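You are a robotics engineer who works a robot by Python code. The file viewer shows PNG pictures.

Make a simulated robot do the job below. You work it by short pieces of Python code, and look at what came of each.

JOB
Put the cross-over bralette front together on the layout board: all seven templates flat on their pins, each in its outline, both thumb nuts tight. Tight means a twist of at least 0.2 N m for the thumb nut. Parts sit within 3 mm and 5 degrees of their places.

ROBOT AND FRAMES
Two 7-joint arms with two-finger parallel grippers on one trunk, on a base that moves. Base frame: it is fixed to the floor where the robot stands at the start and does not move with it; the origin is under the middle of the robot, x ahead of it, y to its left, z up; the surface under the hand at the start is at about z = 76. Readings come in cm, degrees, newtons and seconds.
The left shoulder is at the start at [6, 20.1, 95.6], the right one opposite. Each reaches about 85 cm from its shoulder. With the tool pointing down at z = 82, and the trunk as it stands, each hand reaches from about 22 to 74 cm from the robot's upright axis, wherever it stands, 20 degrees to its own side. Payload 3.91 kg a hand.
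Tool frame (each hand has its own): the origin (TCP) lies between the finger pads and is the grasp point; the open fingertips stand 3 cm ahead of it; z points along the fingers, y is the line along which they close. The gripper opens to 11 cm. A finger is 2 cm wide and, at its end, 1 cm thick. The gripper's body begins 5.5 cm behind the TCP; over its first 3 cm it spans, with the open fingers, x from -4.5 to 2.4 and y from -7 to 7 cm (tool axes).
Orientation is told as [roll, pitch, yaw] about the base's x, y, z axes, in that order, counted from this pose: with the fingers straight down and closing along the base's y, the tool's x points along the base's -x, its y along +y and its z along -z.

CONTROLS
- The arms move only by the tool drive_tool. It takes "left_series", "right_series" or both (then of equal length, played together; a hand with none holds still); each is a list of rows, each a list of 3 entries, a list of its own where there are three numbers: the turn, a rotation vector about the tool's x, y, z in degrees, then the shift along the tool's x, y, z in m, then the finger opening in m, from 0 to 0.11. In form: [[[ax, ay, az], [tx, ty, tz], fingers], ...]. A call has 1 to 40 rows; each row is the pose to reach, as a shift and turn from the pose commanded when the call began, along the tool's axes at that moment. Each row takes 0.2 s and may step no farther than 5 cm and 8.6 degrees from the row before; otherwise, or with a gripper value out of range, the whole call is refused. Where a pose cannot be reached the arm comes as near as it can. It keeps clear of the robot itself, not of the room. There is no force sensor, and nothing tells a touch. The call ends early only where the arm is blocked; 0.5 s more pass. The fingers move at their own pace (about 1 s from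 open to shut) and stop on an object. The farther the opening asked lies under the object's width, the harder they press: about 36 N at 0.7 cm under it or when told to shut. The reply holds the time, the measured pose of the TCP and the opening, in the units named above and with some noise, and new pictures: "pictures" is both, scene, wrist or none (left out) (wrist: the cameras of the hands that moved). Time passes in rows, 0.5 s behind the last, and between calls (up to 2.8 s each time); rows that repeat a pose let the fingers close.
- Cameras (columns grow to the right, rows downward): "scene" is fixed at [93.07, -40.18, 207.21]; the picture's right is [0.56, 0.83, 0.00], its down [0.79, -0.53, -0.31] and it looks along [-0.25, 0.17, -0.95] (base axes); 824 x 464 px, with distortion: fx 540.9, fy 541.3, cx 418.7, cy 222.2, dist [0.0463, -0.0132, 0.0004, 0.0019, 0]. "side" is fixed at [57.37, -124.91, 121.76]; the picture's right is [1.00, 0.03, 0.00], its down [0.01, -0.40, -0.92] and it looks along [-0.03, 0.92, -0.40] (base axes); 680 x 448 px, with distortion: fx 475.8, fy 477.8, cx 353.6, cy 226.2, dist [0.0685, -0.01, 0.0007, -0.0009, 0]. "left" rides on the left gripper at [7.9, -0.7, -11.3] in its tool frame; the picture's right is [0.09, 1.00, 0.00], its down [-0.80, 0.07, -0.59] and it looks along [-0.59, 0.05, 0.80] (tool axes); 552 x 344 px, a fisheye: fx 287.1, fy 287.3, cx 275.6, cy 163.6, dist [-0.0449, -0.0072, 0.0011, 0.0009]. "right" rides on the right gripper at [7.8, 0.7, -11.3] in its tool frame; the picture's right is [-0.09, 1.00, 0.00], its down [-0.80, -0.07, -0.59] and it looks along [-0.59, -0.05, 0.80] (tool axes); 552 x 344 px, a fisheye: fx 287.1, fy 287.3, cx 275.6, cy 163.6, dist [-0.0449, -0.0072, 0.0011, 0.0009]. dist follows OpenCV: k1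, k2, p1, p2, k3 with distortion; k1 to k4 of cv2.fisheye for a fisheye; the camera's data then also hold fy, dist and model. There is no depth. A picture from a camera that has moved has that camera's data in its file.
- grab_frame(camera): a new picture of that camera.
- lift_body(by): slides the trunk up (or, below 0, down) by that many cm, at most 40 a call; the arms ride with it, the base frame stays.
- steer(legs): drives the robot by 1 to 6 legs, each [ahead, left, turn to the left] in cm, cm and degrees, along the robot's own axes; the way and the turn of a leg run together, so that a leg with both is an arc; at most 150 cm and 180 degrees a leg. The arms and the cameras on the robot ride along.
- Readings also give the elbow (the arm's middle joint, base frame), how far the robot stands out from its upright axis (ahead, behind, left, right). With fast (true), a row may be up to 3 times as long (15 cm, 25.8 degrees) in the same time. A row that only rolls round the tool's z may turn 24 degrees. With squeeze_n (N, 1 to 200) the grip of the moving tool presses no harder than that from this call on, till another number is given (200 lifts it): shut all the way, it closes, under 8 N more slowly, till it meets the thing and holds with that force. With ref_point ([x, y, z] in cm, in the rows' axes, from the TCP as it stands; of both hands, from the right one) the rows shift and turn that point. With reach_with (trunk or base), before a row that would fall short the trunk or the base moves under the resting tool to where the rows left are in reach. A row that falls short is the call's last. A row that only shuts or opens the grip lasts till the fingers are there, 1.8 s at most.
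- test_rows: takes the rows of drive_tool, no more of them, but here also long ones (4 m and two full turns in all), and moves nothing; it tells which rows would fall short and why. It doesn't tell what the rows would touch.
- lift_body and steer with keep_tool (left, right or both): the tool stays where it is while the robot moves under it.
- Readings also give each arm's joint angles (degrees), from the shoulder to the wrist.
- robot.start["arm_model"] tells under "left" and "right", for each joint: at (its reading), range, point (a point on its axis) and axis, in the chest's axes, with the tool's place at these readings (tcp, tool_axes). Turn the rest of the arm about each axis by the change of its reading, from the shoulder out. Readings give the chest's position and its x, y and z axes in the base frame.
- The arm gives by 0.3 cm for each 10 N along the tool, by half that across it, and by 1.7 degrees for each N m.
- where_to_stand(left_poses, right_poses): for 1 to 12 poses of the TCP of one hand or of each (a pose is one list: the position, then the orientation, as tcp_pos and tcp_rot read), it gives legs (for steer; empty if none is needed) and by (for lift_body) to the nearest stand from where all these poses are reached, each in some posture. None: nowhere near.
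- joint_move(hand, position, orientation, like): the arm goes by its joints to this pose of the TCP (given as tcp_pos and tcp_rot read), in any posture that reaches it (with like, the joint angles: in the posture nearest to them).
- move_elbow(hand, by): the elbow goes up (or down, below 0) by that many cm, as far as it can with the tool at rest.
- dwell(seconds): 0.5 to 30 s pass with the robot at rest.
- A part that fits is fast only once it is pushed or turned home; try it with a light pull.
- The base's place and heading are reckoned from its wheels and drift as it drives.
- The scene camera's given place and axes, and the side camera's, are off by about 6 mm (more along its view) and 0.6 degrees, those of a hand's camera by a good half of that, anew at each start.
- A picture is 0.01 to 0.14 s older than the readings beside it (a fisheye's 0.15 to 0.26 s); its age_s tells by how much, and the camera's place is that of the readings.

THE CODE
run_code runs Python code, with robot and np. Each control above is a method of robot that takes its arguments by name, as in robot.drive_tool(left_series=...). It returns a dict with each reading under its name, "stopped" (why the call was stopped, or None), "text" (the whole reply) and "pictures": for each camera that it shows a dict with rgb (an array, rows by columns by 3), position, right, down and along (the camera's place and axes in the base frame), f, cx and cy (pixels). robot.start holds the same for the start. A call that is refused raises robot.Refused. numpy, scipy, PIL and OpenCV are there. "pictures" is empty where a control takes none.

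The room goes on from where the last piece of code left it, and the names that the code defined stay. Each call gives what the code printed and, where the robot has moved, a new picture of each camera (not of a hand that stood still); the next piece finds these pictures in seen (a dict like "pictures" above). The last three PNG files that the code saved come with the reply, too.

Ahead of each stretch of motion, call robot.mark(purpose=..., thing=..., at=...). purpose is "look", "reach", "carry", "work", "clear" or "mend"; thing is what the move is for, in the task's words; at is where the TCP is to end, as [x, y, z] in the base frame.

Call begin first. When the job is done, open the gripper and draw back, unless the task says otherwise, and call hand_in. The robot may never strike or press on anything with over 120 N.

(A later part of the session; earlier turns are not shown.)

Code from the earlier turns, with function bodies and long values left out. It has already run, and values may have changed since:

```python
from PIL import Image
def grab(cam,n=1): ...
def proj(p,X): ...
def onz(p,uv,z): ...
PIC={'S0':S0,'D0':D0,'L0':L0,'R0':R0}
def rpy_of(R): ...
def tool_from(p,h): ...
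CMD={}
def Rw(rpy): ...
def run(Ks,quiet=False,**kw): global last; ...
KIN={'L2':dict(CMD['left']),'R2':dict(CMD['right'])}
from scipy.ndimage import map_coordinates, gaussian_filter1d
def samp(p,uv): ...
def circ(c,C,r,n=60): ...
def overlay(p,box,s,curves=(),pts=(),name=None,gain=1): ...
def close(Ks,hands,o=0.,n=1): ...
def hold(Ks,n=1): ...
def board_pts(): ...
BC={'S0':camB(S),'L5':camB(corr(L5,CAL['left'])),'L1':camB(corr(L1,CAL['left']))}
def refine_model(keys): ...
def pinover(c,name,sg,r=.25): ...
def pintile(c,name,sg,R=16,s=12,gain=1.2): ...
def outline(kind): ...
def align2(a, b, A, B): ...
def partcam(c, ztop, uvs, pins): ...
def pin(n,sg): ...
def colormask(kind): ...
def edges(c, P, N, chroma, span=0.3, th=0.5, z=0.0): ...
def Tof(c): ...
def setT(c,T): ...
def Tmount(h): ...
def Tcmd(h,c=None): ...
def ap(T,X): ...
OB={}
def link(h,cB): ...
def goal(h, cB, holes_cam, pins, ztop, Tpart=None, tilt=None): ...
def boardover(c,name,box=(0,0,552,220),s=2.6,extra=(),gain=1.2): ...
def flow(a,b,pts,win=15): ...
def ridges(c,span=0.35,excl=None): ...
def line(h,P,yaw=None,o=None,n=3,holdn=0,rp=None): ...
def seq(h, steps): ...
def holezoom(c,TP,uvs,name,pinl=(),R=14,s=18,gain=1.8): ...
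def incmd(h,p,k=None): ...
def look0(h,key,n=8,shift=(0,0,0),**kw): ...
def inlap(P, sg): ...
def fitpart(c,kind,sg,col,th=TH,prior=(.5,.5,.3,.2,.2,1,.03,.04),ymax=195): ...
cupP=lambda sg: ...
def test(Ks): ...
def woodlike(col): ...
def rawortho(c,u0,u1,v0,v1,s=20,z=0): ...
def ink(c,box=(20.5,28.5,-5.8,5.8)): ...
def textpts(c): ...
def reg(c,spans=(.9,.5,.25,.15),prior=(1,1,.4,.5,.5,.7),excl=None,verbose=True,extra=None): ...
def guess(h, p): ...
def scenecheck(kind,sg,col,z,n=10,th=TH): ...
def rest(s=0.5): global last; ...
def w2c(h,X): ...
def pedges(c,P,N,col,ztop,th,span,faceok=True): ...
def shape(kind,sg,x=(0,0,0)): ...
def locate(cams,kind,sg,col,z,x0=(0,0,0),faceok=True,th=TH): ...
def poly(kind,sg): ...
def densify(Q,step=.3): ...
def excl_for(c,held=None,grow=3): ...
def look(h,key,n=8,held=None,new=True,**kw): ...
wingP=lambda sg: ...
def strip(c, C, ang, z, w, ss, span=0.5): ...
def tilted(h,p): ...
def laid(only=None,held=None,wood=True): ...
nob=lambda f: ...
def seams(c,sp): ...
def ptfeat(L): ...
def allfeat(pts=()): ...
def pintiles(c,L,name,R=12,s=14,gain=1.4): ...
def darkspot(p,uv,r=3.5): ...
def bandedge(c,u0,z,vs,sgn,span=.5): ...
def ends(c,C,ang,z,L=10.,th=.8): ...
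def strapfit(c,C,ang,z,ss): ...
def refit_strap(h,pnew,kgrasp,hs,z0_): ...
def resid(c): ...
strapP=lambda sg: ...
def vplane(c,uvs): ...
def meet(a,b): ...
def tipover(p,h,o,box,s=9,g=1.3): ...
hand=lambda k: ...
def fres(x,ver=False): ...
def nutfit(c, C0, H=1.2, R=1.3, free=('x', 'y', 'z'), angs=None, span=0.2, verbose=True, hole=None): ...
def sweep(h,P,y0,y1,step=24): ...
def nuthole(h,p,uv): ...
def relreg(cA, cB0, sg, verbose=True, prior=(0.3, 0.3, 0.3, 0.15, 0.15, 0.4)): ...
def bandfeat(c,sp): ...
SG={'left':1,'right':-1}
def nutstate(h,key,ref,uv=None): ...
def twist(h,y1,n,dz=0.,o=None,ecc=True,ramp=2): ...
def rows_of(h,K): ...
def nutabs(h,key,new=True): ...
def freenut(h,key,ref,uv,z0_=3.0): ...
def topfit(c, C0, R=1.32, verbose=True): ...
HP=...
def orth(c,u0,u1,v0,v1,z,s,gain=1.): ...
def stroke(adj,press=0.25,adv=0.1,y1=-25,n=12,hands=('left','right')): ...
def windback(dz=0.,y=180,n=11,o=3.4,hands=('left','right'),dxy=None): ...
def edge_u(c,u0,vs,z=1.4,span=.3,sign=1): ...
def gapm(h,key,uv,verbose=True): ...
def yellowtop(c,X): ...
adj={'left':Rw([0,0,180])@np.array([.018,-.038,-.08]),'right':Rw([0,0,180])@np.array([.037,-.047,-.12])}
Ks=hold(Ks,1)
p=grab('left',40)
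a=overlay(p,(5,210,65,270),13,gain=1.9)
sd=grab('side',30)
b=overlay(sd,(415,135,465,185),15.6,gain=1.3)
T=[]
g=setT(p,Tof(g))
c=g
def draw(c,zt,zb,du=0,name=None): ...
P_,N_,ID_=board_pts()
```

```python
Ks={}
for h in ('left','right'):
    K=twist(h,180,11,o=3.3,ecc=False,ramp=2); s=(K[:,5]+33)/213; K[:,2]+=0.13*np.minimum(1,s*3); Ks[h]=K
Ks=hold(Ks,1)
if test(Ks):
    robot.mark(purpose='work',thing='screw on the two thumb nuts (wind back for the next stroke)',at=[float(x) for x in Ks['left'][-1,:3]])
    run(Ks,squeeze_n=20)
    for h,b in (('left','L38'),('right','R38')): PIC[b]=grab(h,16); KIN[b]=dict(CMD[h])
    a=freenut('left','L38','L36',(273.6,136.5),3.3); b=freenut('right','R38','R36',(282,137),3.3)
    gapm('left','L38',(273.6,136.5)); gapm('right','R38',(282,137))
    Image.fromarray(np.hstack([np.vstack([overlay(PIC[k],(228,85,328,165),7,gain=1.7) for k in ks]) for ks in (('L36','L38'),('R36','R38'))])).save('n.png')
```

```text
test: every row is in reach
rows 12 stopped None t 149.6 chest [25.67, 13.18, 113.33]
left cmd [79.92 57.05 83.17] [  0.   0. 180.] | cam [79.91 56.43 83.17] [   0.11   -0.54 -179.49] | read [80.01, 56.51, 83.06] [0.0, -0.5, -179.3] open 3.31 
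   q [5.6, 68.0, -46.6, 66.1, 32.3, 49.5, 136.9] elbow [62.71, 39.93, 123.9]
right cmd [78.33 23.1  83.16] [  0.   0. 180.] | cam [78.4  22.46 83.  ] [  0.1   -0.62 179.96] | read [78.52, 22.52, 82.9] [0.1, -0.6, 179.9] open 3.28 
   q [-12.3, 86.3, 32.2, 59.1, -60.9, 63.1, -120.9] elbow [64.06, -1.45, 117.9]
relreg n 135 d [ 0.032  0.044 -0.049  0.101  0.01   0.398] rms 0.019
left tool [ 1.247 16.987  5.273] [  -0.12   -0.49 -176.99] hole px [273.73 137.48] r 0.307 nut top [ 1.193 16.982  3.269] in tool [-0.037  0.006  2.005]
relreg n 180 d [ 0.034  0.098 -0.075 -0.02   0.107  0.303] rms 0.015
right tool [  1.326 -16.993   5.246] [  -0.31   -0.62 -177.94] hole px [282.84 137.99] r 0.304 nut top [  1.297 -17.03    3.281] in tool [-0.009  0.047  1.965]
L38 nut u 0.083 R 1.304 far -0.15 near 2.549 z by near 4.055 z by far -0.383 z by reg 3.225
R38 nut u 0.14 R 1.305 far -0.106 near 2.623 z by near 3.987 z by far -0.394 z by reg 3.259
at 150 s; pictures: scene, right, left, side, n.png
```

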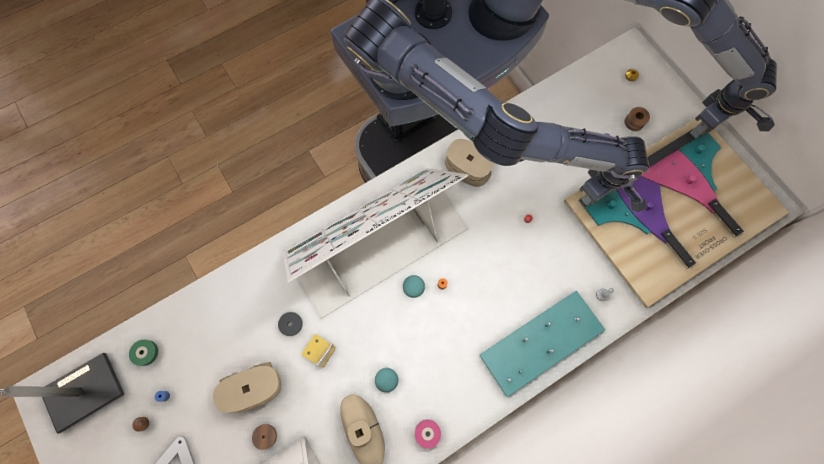

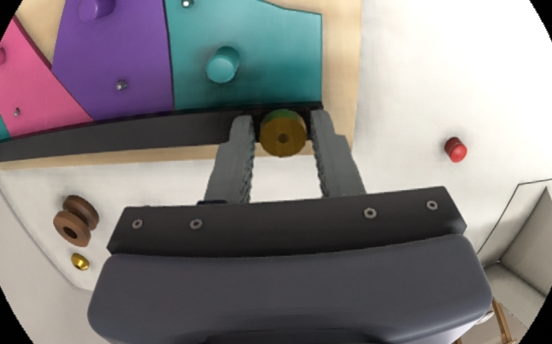

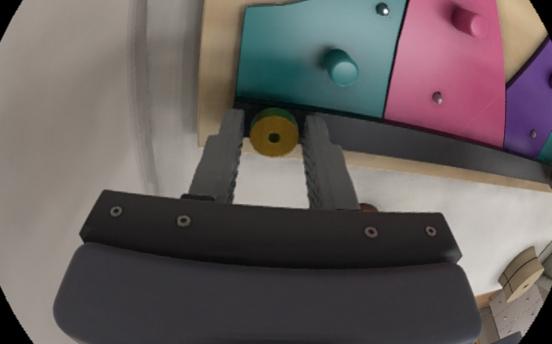

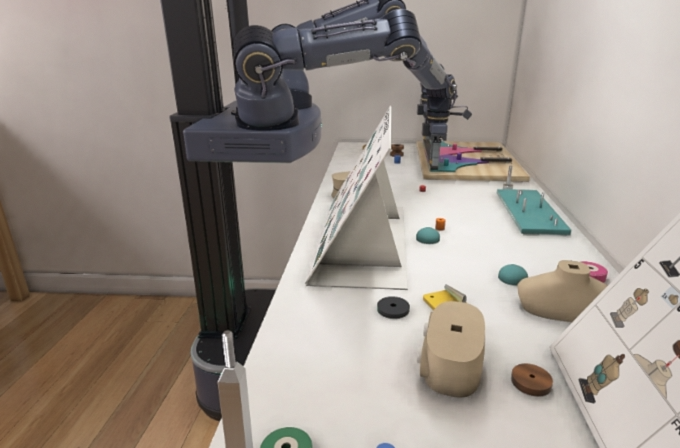

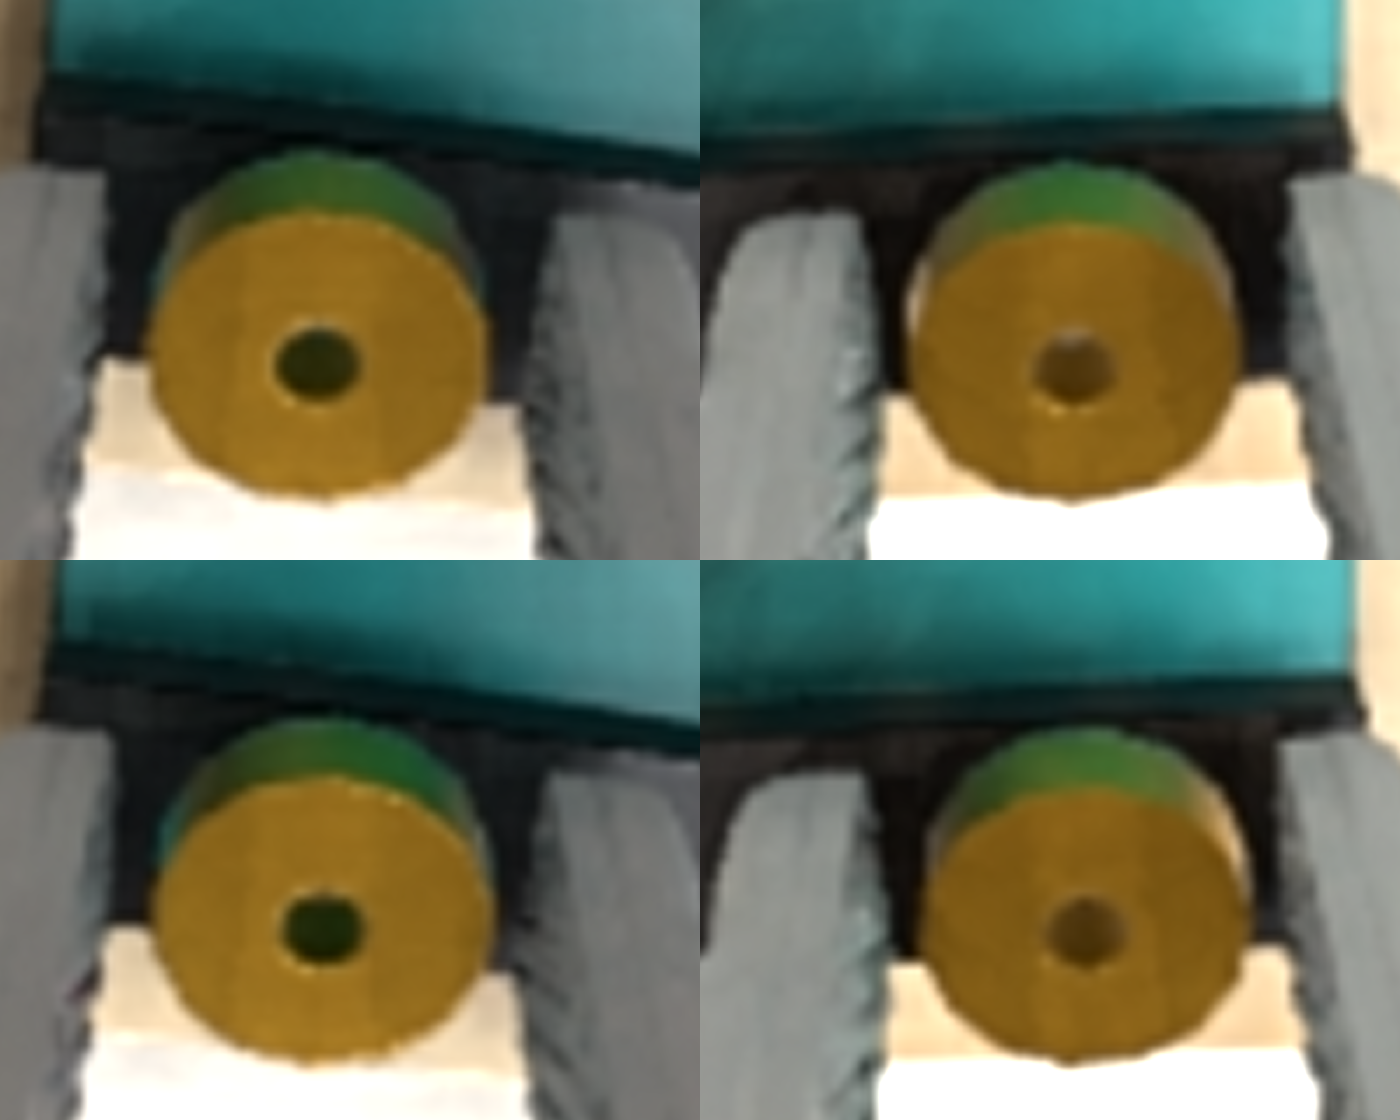

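```python
DXY={'left':np.array([-.15,0.0]),'right':np.array([-.13,.02])}
BASE={'left':CMD['left']['P']+[-.02,0,0.17],'right':CMD['right']['P']+[0,-.02,0.19]}   # grip point for the next stroke
def ramp(n,r=2):
    t=(np.arange(n*20)+.5)/20; v=np.sin(np.pi/2*np.clip(np.minimum(t,n-t)/r,0,1))**2; return (np.cumsum(v)/v.sum())[19::20]
def Pat(h,y): return BASE[h]+np.r_[DXY[h]*(1-np.cos(np.radians(np.clip(180-y,0,180))))/2,0]
def rows_back(h,y0):
    c=CMD[h]; K=[]
    if c['o']<3: K.append(np.r_[c['P'],c['rpy'],3.3])
    ya=c['rpy'][2]
    if abs(y0-ya)>1:
        n=int(np.ceil(abs(y0-ya)/23.8))+2; d0=c['P']-Pat(h,ya)
        for s in ramp(n): y=ya+(y0-ya)*s; K.append(np.r_[Pat(h,y)+d0*max(0,1-3*s),0,0,y,3.3])
    return K
def rows_stroke(h,y0,y1,vmax=23.8):
    K=[np.r_[Pat(h,y0),0,0,y0,0]]; n=int(np.ceil(abs(y0-y1)/vmax))+2
    for s in ramp(n): y=y0+(y1-y0)*s; K.append(np.r_[Pat(h,y)-[0,0,(y0-y)/3600],0,0,y,0])
    return K
def lag(h,n=8):
    Y=[];Pp=[]
    for i in range(n):
        p=robot.grab_frame(camera=h)['pictures'][h]; P_,R_=tool_from(p,h); Y.append(rpy_of(R_)); Pp.append(P_)
    Y=np.array(Y); d=(Y[:,2]-CMD[h]['rpy'][2]+180)%360-180; r=(last[h+'_tcp_rot'][2]-CMD[h]['rpy'][2]+180)%360-180
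    return round(float(d.mean()),2),round(float(d.std()),2),round(r,2),np.mean(Pp,0).round(2),Y[:,:2].mean(0).round(2)
HIST=[]; TURN={'left':618,'right':618}
def cycle(y0=200,y1=-33,sq=15,hands=('left','right')):
    Ks={h:np.array(rows_back(h,y0)+rows_stroke(h,y0,y1)) for h in hands}
    if not test(Ks): return None
    robot.mark(purpose='work',thing='screw on the two thumb nuts' if len(hands)==2 else 'screw on the %s thumb nut'%hands[0],at=[float(x) for x in Ks[hands[0]][-1,:3]])
    r=run(Ks,squeeze_n=sq); out={}
    for h in hands:
        BASE[h]=BASE[h]-[0,0,(y0-y1)/3600]; TURN[h]+=y0-y1; out[h]=lag(h); key='%sc%d'%(h[0].upper(),len(HIST)); PIC[key]=grab(h,8); KIN[key]=dict(CMD[h])
        print('   ',h,'turn',TURN[h],'lag',out[h])
    HIST.append(out); return None if r['stopped'] else out
o=cycle(y0=180)
for i in range(2):
    if o is None or o['left'][0]>.75 or o['right'][0]>.55: break
    o=cycle()
n=len(HIST)
Image.fromarray(np.vstack([np.hstack([overlay(PIC['%sc%d'%(s,i)],(218,75,338,165),4,gain=1.5) for i in range(n)]) for s in 'LR'])).save('n.png')
```

```text
test: every row is in reach
rows 12 stopped None t 152.6 chest [25.61, 13.0, 113.58]
left cmd [79.75 57.05 83.29] [  0.   0. -33.] | cam [79.77 56.53 83.45] [ -0.34   0.26 -32.66] | read [79.72, 56.55, 83.25] [-0.3, 0.4, -32.6] open 2.6 
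   q [26.9, 59.2, -2.1, 66.4, -22.0, 47.2, -45.9] elbow [57.54, 51.3, 125.53]
right cmd [78.2  23.1  83.29] [  0.   0. -33.] | cam [78.43 22.4  82.98] [ -0.13   0.27 -33.21] | read [78.4, 22.43, 83.03] [-0.2, 0.5, -33.1] open 2.63 
   q [-27.4, 81.9, 0.8, 59.3, -23.6, 51.1, 77.2] elbow [60.98, 5.28, 123.15]
    left turn 831 lag (0.34, 0.0, np.float64(0.4), array([79.77, 56.53, 83.45]), array([-0.34,  0.26]))
    right turn 831 lag (-0.21, 0.0, np.float64(-0.1), array([78.43, 22.4 , 82.98]), array([-0.13,  0.27]))
test: every row is in reach
rows 26 stopped None t 159.6 chest [25.62, 13.01, 113.66]
left cmd [79.75 57.05 83.22] [  0.   0. -33.] | cam [79.8  56.56 83.28] [ -0.01   0.1  -32.92] | read [79.9, 56.61, 83.16] [-0.2, 0.3, -33.0] open 2.54 
   q [27.1, 59.4, -2.0, 66.6, -22.3, 46.6, -46.0] elbow [57.23, 51.16, 125.15]
right cmd [78.2  23.1  83.23] [  0.   0. -33.] | cam [78.45 22.38 82.94] [  0.     0.19 -33.37] | read [78.41, 22.41, 82.99] [0.0, 0.4, -33.3] open 2.51 
   q [-27.4, 81.9, 0.9, 59.5, -23.9, 50.7, 77.6] elbow [60.98, 5.5, 123.83]
    left turn 1064 lag (0.08, 0.0, np.float64(0.0), array([79.8 , 56.56, 83.28]), array([-0.01,  0.1 ]))
    right turn 1064 lag (-0.37, 0.0, np.float64(-0.3), array([78.45, 22.38, 82.94]), array([0.  , 0.19]))
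test: every row is in reach
rows 26 stopped None t 166.5 chest [25.67, 13.15, 113.51]
left cmd [79.75 57.05 83.16] [  0.   0. -33.] | cam [79.79 56.47 83.16] [ -0.01   0.05 -33.21] | read [79.86, 56.63, 83.18] [-0.1, 0.1, -33.2] open 2.62 
   q [27.1, 59.2, -1.8, 66.7, -22.4, 46.6, -46.2] elbow [57.53, 51.28, 125.5]
right cmd [78.2  23.1  83.16] [  0.   0. -33.] | cam [78.3  22.28 83.08] [ -0.11   0.33 -33.28] | read [78.36, 22.47, 82.97] [-0.1, 0.4, -33.3] open 2.63 
   q [-26.9, 82.0, 1.9, 59.3, -25.1, 51.2, 78.2] elbow [61.21, 5.22, 123.08]
    left turn 1297 lag (-0.21, 0.0, np.float64(-0.2), array([79.79, 56.47, 83.16]), array([-0.01,  0.05]))
    right turn 1297 lag (-0.28, 0.0, np.float64(-0.3), array([78.3 , 22.28, 83.08]), array([-0.11,  0.33]))
at 166 s; pictures: scene, right, left, side, n.png
```

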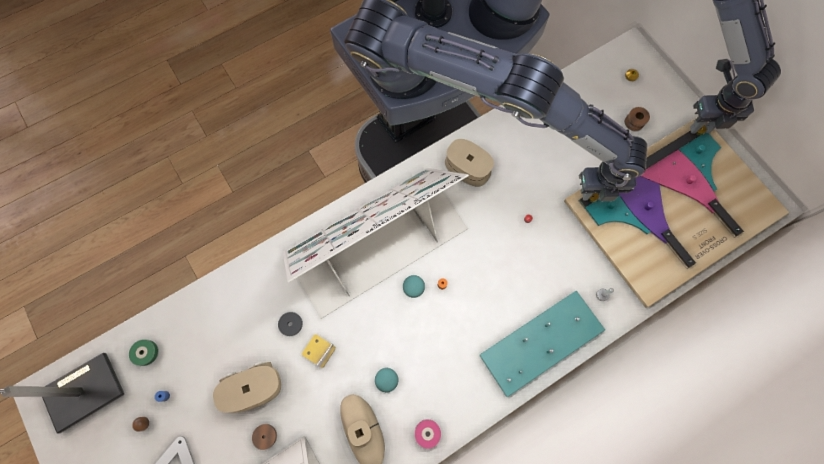

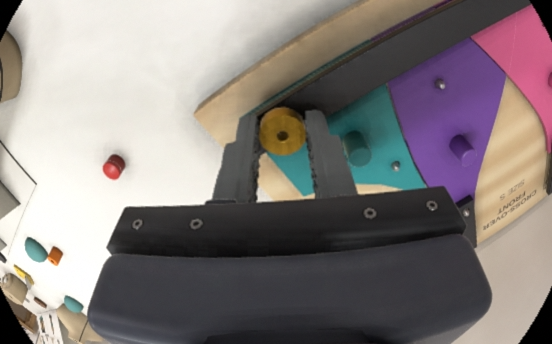

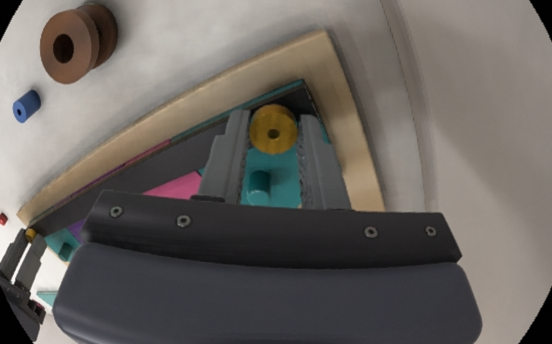

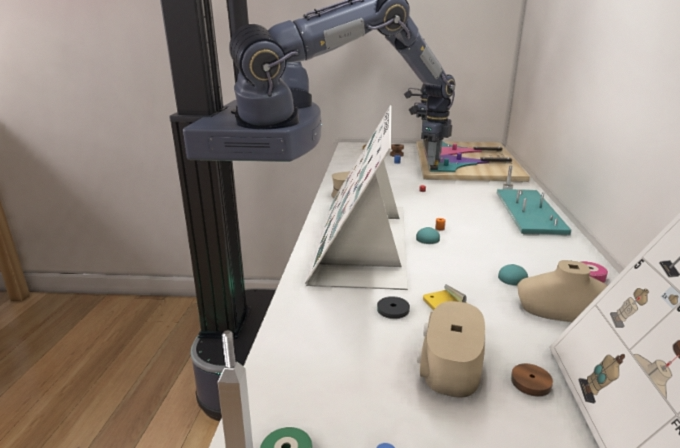

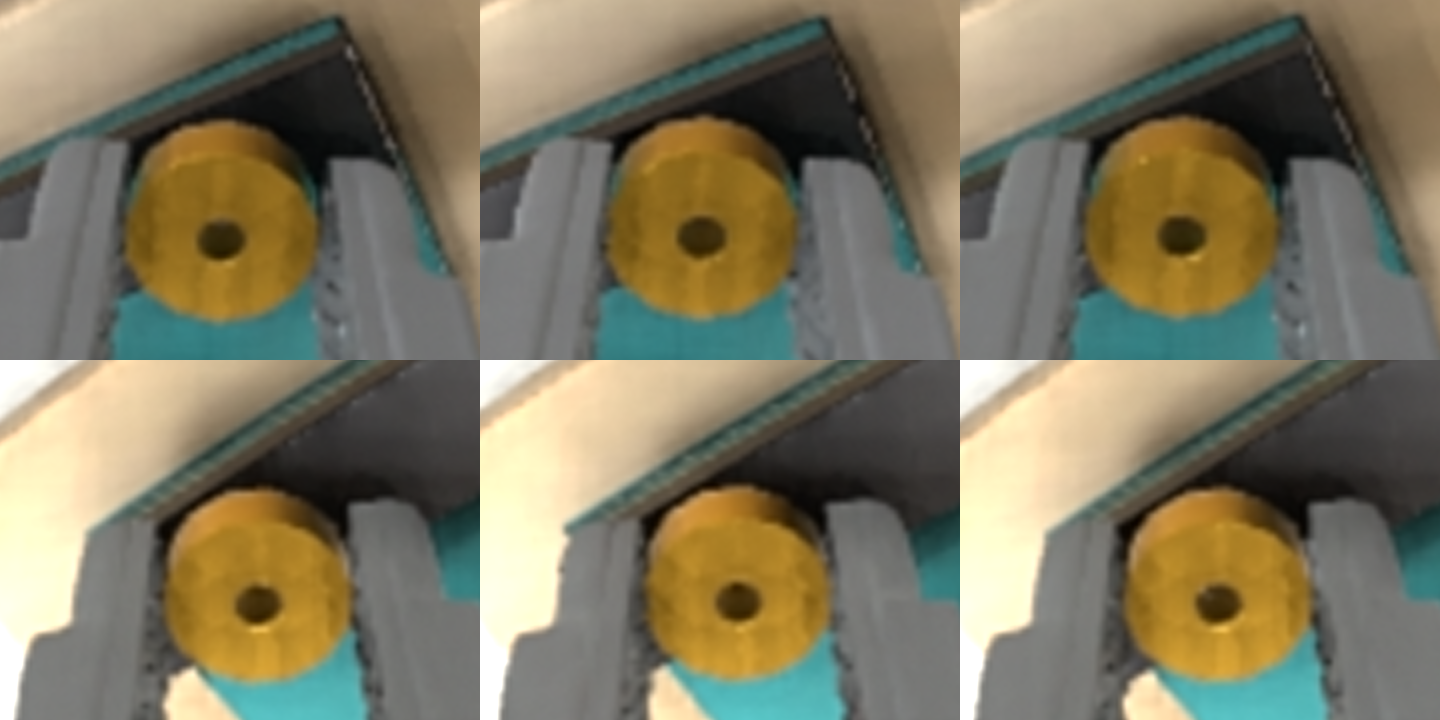

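```python
def eccalign(h,pA,pB,box=None):
    # homography-free local match: shift+rotation+scale of the band/wing surroundings (fingers and nut masked)
    A=pA['f32'].mean(-1).astype(np.float32); B=pB['f32'].mean(-1).astype(np.float32); return A,B
def back_reg(h,key,ref):
    p=PIC[key]; g=setT(p,Tof(BC[ref])@np.linalg.inv(Tcmd(h,KIN[ref])@Tmount(h))@Tcmd(h,KIN[key])@Tmount(h)); return g
def bandlocal(h,key,uv):
    # band's edges in the ortho view at z=1.4, camera from the command
    p=PIC[key]; c=setT(p,np.linalg.inv(OB[h])@Tcmd(h,KIN[key])@Tmount(h)); sg=SG[h]
    x=topfit(c,onz(c,uv,3.1)[0],verbose=False); N=onz(c,proj(c,[x[0],x[1],3.1]),1.4)[0]
    if h=='left': v1=np.r_[np.arange(17.2,19.1,.1)]; v0=np.arange(8,13,.2); vf=np.arange(7,11.,.2)
    else: v1=np.arange(-16.5,-14,.1); v0=np.arange(-14,-9,.2); vf=np.arange(-13,-9,.2)
    vv=np.r_[v0,v1]; e=edge_u(c,-.75,vv,sign=-1,span=.35); pn=np.polyfit(vv-17*sg,e,1); res=e-np.polyval(pn,vv-17*sg)
    tn=(N[0]-c['position'][0])/(c['position'][2]-1.4)
    print(key,'nut',N[:2].round(3),'edge',pn.round(3),res.std().round(3),'z',round((N[0]-pn[1])/tn,3),'tn',round(tn,3))
    return c
KIN['L37']=dict(P=np.array([79.92,57.05,83.04]),rpy=np.array([0,0,-33.]),o=3.3); KIN['R37']=dict(P=np.array([78.33,23.1,83.03]),rpy=np.array([0,0,-33.]),o=3.3)
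T=[]
for h,ks in (('left',['L37','Lc0','Lc1','Lc2']),('right',['R37','Rc0','Rc1','Rc2'])):
    row=[]
    for k in ks:
        c=bandlocal(h,k,(272.7,134.2) if h=='left' else (282,135.5)); v0,v1=(13,20.5) if h=='left' else (-20.5,-13); row.append(orth(c,-1.8,4.5,v0,v1,1.4,50,1.5))
    T.append(np.hstack(row))
Image.fromarray(np.vstack(T)).save('n.png')
Image.fromarray(np.hstack([overlay(PIC[k],(12,215,52,255),10,gain=1.4) for k in ['L37','Lc0','Lc1','Lc2']])).save('m.png')
```

```text
L37 nut [ 1.898 16.439] edge [ 0.021 -0.633] 0.117 z 4.789 tn 0.529
Lc0 nut [ 1.904 16.422] edge [ 0.019 -0.612] 0.13 z 4.735 tn 0.531
Lc1 nut [ 1.819 16.46 ] edge [ 0.032 -0.71 ] 0.156 z 4.79 tn 0.528
Lc2 nut [ 1.764 16.489] edge [ 0.017 -0.7  ] 0.13 z 4.678 tn 0.527
R37 nut [  2.035 -17.589] edge [ 0.011 -0.574] 0.007 z 5.289 tn 0.493
Rc0 nut [  2.098 -17.641] edge [ 0.007 -0.518] 0.007 z 5.257 tn 0.498
Rc1 nut [  2.025 -17.606] edge [-0.037 -0.388] 0.135 z 4.875 tn 0.495
Rc2 nut [  2.022 -17.601] edge [ 0.013 -0.509] 0.007 z 5.093 tn 0.497
at 166 s; pictures: n.png, m.png
```

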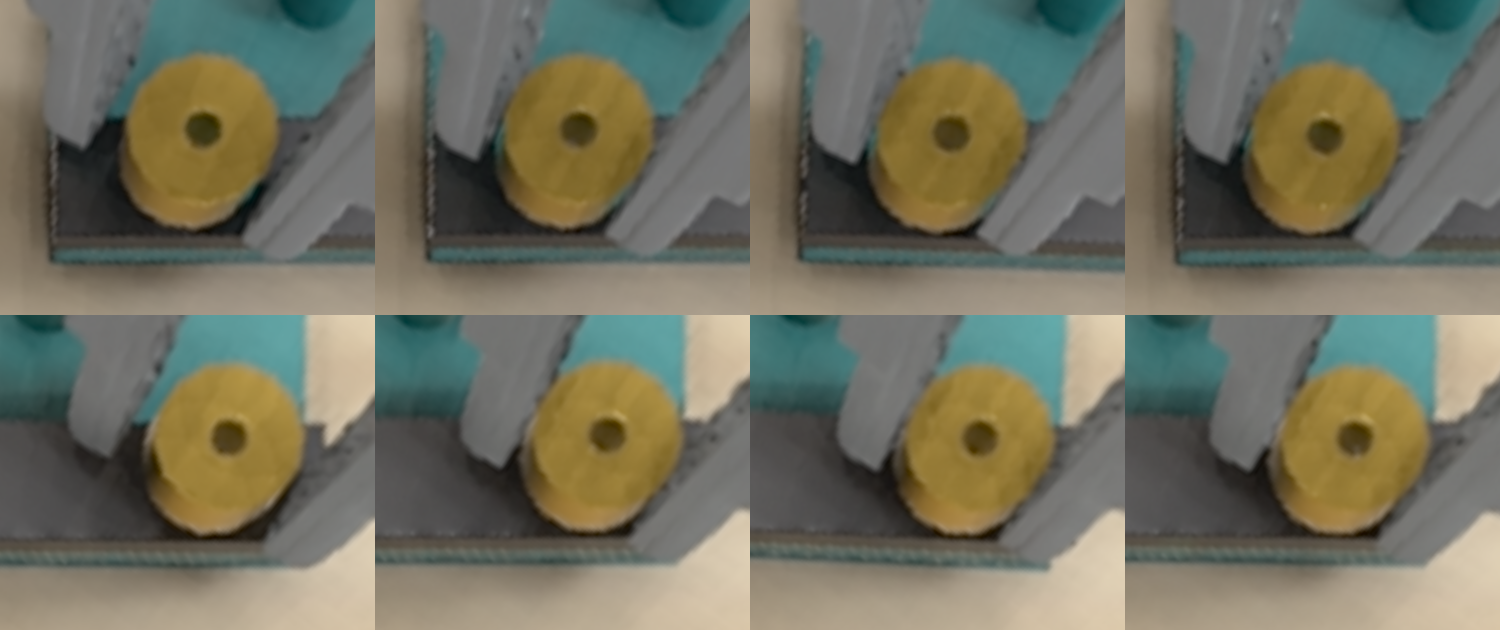

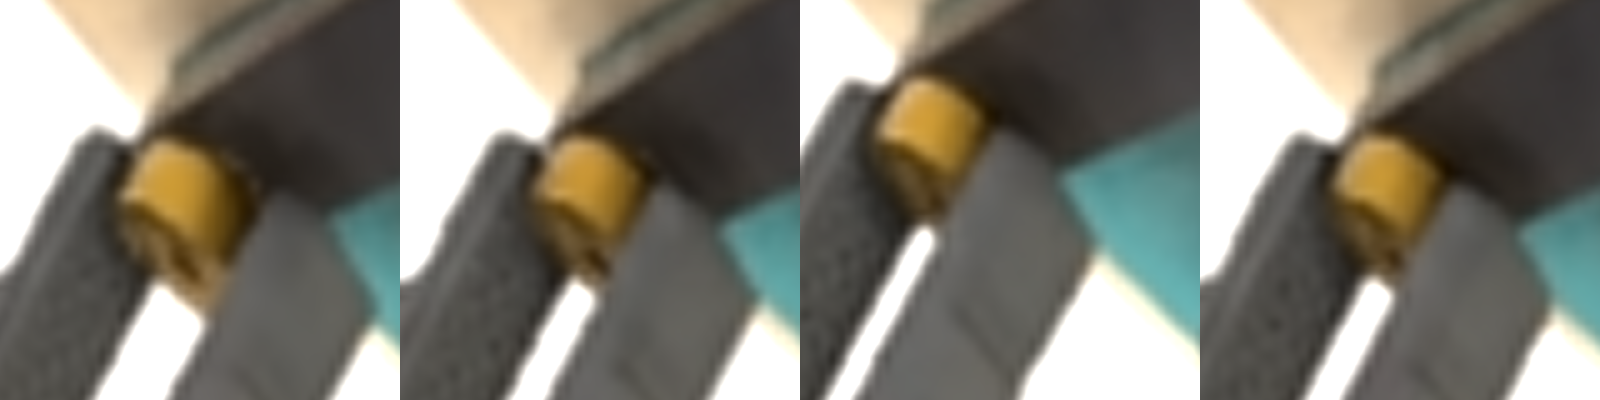

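```python
def lag(h,n=1):
    p=robot.grab_frame(camera=h)['pictures'][h]; P_,R_=tool_from(p,h); a=rpy_of(R_)
    d=(a[2]-CMD[h]['rpy'][2]+180)%360-180; r=(last[h+'_tcp_rot'][2]-CMD[h]['rpy'][2]+180)%360-180
    return round(float(d+r)/2,2),round(float(P_[2]+last[h+'_tcp_pos'][2])/2-CMD[h]['P'][2],2),last[h+'_opening']
def bandlocal(h,key,uv=None):
    uv=uv or ((272.9,134.2) if h=='left' else (282,135.5))
    p=PIC[key]; c=setT(p,np.linalg.inv(OB[h])@Tcmd(h,KIN[key])@Tmount(h)); sg=SG[h]
    x=topfit(c,onz(c,uv,3.0)[0],verbose=False); N=onz(c,proj(c,[x[0],x[1],3.0]),1.4)[0]
    vv=np.r_[np.arange(16.4,19.0,.1),np.arange(12.3,14.,.1)] if h=='left' else np.arange(-16.8,-12.4,.1)
    e=np.array([edge_u(c,u0,vv,sign=-1,span=.3) for u0 in (-.9,-.6,-.3)])
    best=None
    for a in np.arange(-.06,.06,.005):
        for b in np.arange(-1.1,-.2,.01):
            r=np.abs(e-(a*(vv-17*sg)+b)).min(0); sc=np.exp(-(r/.025)**2).sum()-b*3
            if best is None or sc>best[0]: best=(sc,a,b)
    _,a,b=best; i=np.abs(e-(a*(vv-17*sg)+b)).argmin(0); ee=e[i,np.arange(len(vv))]; k=np.abs(ee-(a*(vv-17*sg)+b))<.04; pn=np.polyfit(vv[k]-17*sg,ee[k],1)
    o=c['position']; tn=(N[0]-o[0]-pn[0]*(N[1]-o[1]))/(o[2]-1.4); z=(N[0]-np.polyval(pn,N[1]-17*sg))/tn
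    print(key,'edge',pn.round(3),k.sum(),'z',round(z,3)); return z
for i in range(4):
    o=cycle()
    if o is None or o['left'][0]>.65 or o['right'][0]>.35: break
n=len(HIST)
for h in ('left','right'):
    for k in [h[0].upper()+'37']+['%sc%d'%(h[0].upper(),i) for i in range(n)]: bandlocal(h,k)
Image.fromarray(np.vstack([np.hstack([overlay(PIC['%sc%d'%(s,i)],(228,75,328,165),3.8,gain=1.5) for i in range(n-4,n)]) for s in 'LR'])).save('n.png')
Image.fromarray(np.hstack([overlay(PIC['Lc%d'%i],(12,215,52,255),10,gain=1.4) for i in range(n-4,n)])).save('m.png')
```

```text
test: every row is in reach
rows 26 stopped None t 173.7 chest [25.62, 13.08, 113.85]
left cmd [79.75 57.05 83.09] [  0.   0. -33.] | cam [79.79 56.38 83.01] [ -0.38  -0.05 -32.75] | read [79.74, 56.54, 83.07] [-0.5, 0.2, -32.7] open 2.51 
   q [27.4, 59.7, -1.8, 66.3, -22.2, 46.7, -46.1] elbow [57.5, 51.17, 125.36]
right cmd [78.2 23.1 83.1] [  0.   0. -33.] | cam [78.36 22.31 82.94] [ -0.25   0.34 -33.11] | read [78.47, 22.45, 83.06] [-0.3, 0.3, -33.1] open 2.52 
   q [-26.0, 82.4, 3.4, 59.0, -27.2, 51.5, 79.0] elbow [61.44, 4.81, 123.24]
    left turn 1530 lag (0.28, np.float64(-0.05), 2.51)
    right turn 1530 lag (-0.1, np.float64(-0.1), 2.52)
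test: every row is in reach
rows 26 stopped None t 181.1 chest [25.64, 13.12, 113.53]
left cmd [79.75 57.05 83.03] [  0.   0. -33.] | cam [79.92 56.53 83.05] [ -0.16   0.03 -32.4 ] | read [79.75, 56.63, 83.02] [-0.1, 0.2, -32.6] open 2.61 
   q [27.1, 59.3, -2.0, 66.6, -22.1, 46.8, -45.7] elbow [57.84, 51.05, 125.1]
right cmd [78.2  23.1  83.03] [  0.   0. -33.] | cam [78.24 22.39 82.79] [ -0.35   0.49 -33.02] | read [78.41, 22.55, 82.85] [-0.2, 0.6, -33.1] open 2.6 
   q [-26.3, 82.1, 3.0, 59.1, -26.2, 51.8, 78.3] elbow [61.34, 4.88, 122.95]
    left turn 1763 lag (0.5, np.float64(0.01), 2.61)
    right turn 1763 lag (-0.06, np.float64(-0.21), 2.6)
test: every row is in reach
rows 26 stopped None t 188.7 chest [25.57, 13.17, 113.42]
left cmd [79.75 57.05 82.96] [  0.   0. -33.] | cam [79.92 56.55 83.02] [ -0.31   0.04 -32.32] | read [79.76, 56.65, 82.99] [-0.3, 0.2, -32.3] open 2.61 
   q [27.1, 59.2, -2.0, 66.5, -22.0, 46.9, -45.8] elbow [57.84, 51.05, 125.1]
right cmd [78.2  23.1  82.97] [  0.   0. -33.] | cam [78.4  22.29 82.84] [ -0.02   0.3  -33.06] | read [78.5, 22.56, 82.85] [0.0, 0.3, -33.0] open 2.63 
   q [-26.4, 81.8, 2.7, 59.5, -26.3, 51.2, 78.4] elbow [61.24, 5.03, 122.92]
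    left turn 1996 lag (0.69, np.float64(0.04), 2.61)
    right turn 1996 lag (-0.03, np.float64(-0.12), 2.63)
L37 edge [-0.007 -0.809] 44 z 5.133
Lc0 edge [-0.005 -0.789] 44 z 5.074
Lc1 edge [ 0.027 -0.848] 44 z 5.014
Lc2 edge [-0.005 -0.851] 44 z 4.971
Lc3 edge [ 0.01  -0.795] 43 z 4.886
Lc4 edge [-0.005 -0.813] 44 z 4.883
Lc5 edge [-0.002 -0.818] 44 z 4.843
R37 edge [ 0.011 -0.574] 44 z 5.262
Rc0 edge [ 0.005 -0.512] 44 z 5.235
Rc1 edge [ 0.049 -0.559] 44 z 5.112
Rc2 edge [ 0.018 -0.519] 44 z 5.074
Rc3 edge [ 0.036 -0.555] 44 z 5.004
Rc4 edge [ 0.008 -0.508] 44 z 4.992
Rc5 edge [ 0.001 -0.632] 44 z 5.064
at 189 s; pictures: scene, side, n.png, m.png
```

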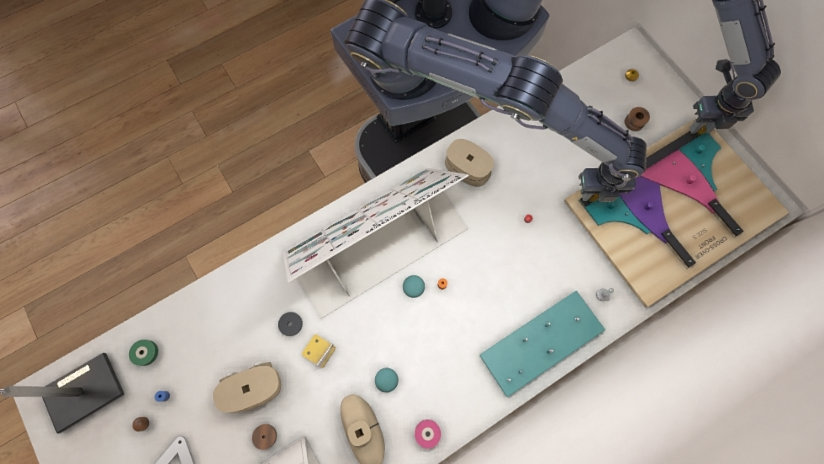

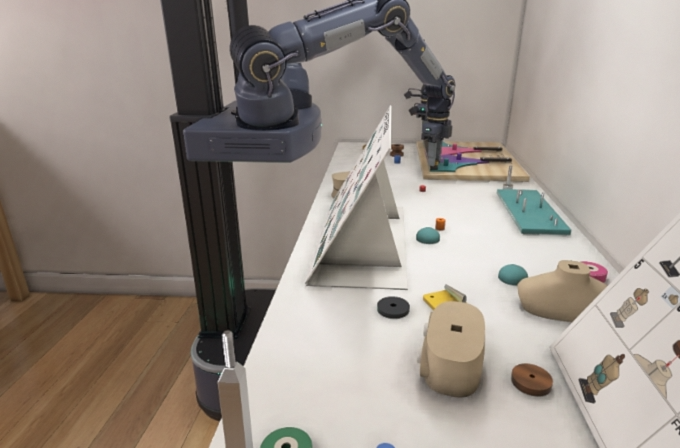

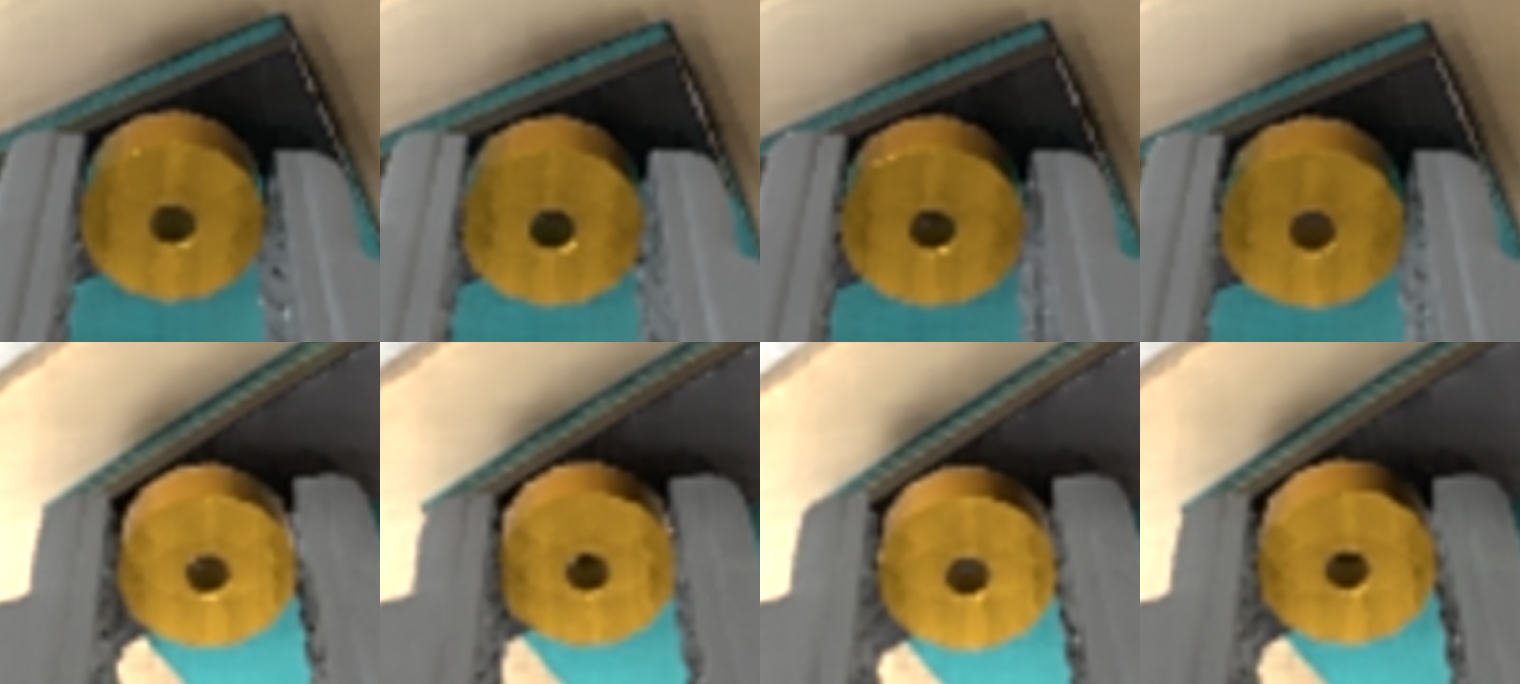

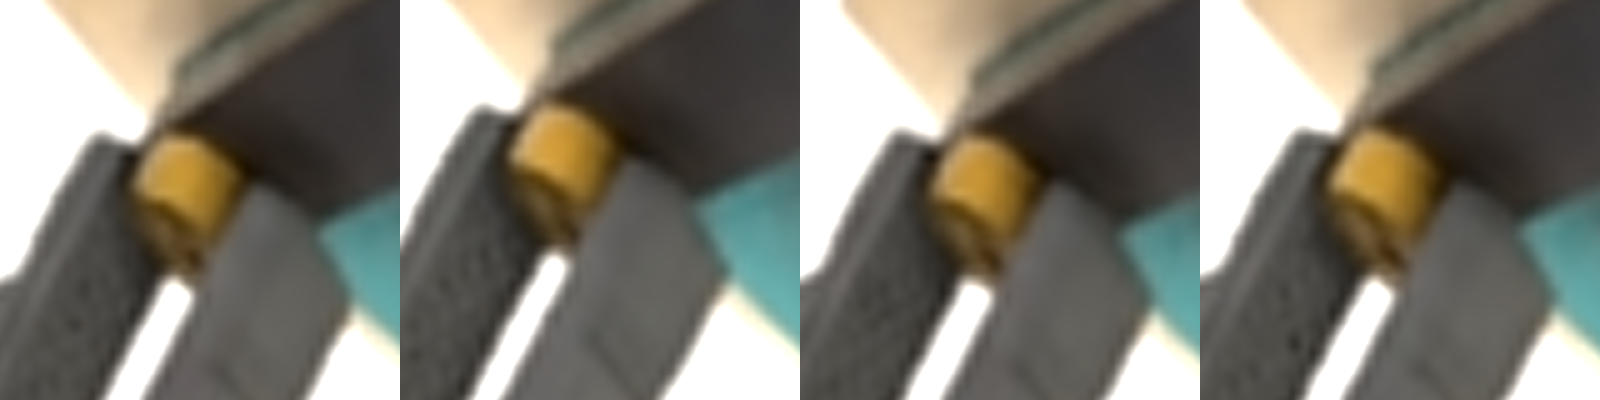

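```python
def facets(h,key,uv=None,z=3.0,yawfix=0.,pr=True):
    uv=uv or ((272.9,134.2) if h=='left' else (282,135.5))
    p=PIC[key]; c=setT(p,np.linalg.inv(OB[h])@Tcmd(h,KIN[key])@Tmount(h))
    x=topfit(c,onz(c,uv,z)[0],verbose=False); A=np.radians(np.arange(0,360,2.)); d=np.stack([np.cos(A),np.sin(A),0*A],-1)
    rr=np.linspace(x[2]-.2,x[2]+.2,41); col=samp(c,proj(c,np.r_[x[:2],z]+d[:,None]*rr[None,:,None])); R=np.full(len(A),np.nan); W=np.zeros(len(A))
    for i in range(len(A)):
        a_,b_=col[i,:5].mean(0),col[i,-5:].mean(0); dd=b_-a_; L=np.linalg.norm(dd)
        if L<15: continue
        f=(col[i]-a_)@dd/L**2; dg=np.maximum(np.gradient(gaussian_filter1d(f,1)),0); k=np.argmax(dg)
        if k<7 or k>33: continue
        w=np.maximum(dg[k-7:k+8]-.4*dg[k],0); R[i]=(w@rr[k-7:k+8])/w.sum(); W[i]=min(L,70)/70
    R0=np.where(W>0,R,np.nanmedian(R)); e=np.clip(R0-gaussian_filter1d(R0,6,mode='wrap'),-.04,.04)*W
    F={n:(e*np.exp(1j*n*A)).sum()/W.sum()*2 for n in (10,12,14,16,18,20,24)}
    if pr: print(key,{n:(round(abs(f),3),round(np.degrees(np.angle(f))/n%(360/n),1)) for n,f in F.items() if n in (12,14,16,20,24)})
    return c,x,F
T=[]
for h in ('left','right'):
    s=h[0].upper(); row=[]
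    for k in [s+'37']+['%sc%d'%(s,i) for i in range(len(HIST))]:
        c,x,F=facets(h,k)
        if k[-2:] in ('c2','c3','c4','c5'): row.append(orth(c,x[0]-2.1,x[0]+1.7,x[1]-1.9,x[1]+1.9,3.0,100,1.5)[:379,:379])
    T.append(np.hstack(row))
Image.fromarray(np.vstack(T)).save('n.png')
```

```text
L37 {12: (np.float64(0.006), np.float64(25.7)), 14: (np.float64(0.014), np.float64(5.3)), 16: (np.float64(0.003), np.float64(13.3)), 20: (np.float64(0.002), np.float64(0.1)), 24: (np.float64(0.001), np.float64(2.4))}
Lc0 {12: (np.float64(0.003), np.float64(3.7)), 14: (np.float64(0.007), np.float64(25.4)), 16: (np.float64(0.001), np.float64(11.2)), 20: (np.float64(0.006), np.float64(13.0)), 24: (np.float64(0.001), np.float64(6.3))}
Lc1 {12: (np.float64(0.005), np.float64(9.8)), 14: (np.float64(0.012), np.float64(22.3)), 16: (np.float64(0.005), np.float64(21.9)), 20: (np.float64(0.003), np.float64(9.2)), 24: (np.float64(0.001), np.float64(4.8))}
Lc2 {12: (np.float64(0.004), np.float64(0.4)), 14: (np.float64(0.011), np.float64(22.4)), 16: (np.float64(0.005), np.float64(7.6)), 20: (np.float64(0.003), np.float64(15.5)), 24: (np.float64(0.002), np.float64(4.3))}
Lc3 {12: (np.float64(0.002), np.float64(8.0)), 14: (np.float64(0.012), np.float64(19.1)), 16: (np.float64(0.002), np.float64(5.3)), 20: (np.float64(0.001), np.float64(15.1)), 24: (np.float64(0.002), np.float64(6.6))}
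Lc4 {12: (np.float64(0.004), np.float64(17.6)), 14: (np.float64(0.013), np.float64(20.1)), 16: (np.float64(0.007), np.float64(4.4)), 20: (np.float64(0.005), np.float64(13.5)), 24: (np.float64(0.002), np.float64(11.5))}
Lc5 {12: (np.float64(0.004), np.float64(19.9)), 14: (np.float64(0.01), np.float64(3.2)), 16: (np.float64(0.009), np.float64(4.5)), 20: (np.float64(0.005), np.float64(12.8)), 24: (np.float64(0.001), np.float64(2.4))}
R37 {12: (np.float64(0.005), np.float64(19.2)), 14: (np.float64(0.001), np.float64(21.7)), 16: (np.float64(0.001), np.float64(15.5)), 20: (np.float64(0.003), np.float64(16.1)), 24: (np.float64(0.003), np.float64(2.3))}
Rc0 {12: (np.float64(0.003), np.float64(25.6)), 14: (np.float64(0.01), np.float64(8.9)), 16: (np.float64(0.007), np.float64(18.7)), 20: (np.float64(0.005), np.float64(13.4)), 24: (np.float64(0.005), np.float64(12.1))}
Rc1 {12: (np.float64(0.005), np.float64(23.8)), 14: (np.float64(0.009), np.float64(12.9)), 16: (np.float64(0.003), np.float64(22.1)), 20: (np.float64(0.005), np.float64(9.5)), 24: (np.float64(0.004), np.float64(10.8))}
Rc2 {12: (np.float64(0.004), np.float64(4.4)), 14: (np.float64(0.009), np.float64(10.7)), 16: (np.float64(0.007), np.float64(22.3)), 20: (np.float64(0.003), np.float64(10.0)), 24: (np.float64(0.003), np.float64(10.8))}
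Rc3 {12: (np.float64(0.005), np.float64(20.6)), 14: (np.float64(0.01), np.float64(9.7)), 16: (np.float64(0.006), np.float64(21.3)), 20: (np.float64(0.003), np.float64(12.6)), 24: (np.float64(0.004), np.float64(11.7))}
Rc4 {12: (np.float64(0.004), np.float64(25.5)), 14: (np.float64(0.007), np.float64(7.3)), 16: (np.float64(0.003), np.float64(19.1)), 20: (np.float64(0.0), np.float64(8.1)), 24: (np.float64(0.004), np.float64(11.5))}
Rc5 {12: (np.float64(0.008), np.float64(30.0)), 14: (np.float64(0.007), np.float64(24.5)), 16: (np.float64(0.007), np.float64(11.8)), 20: (np.float64(0.003), np.float64(18.0)), 24: (np.float64(0.003), np.float64(10.4))}
at 189 s; pictures: n.png
```

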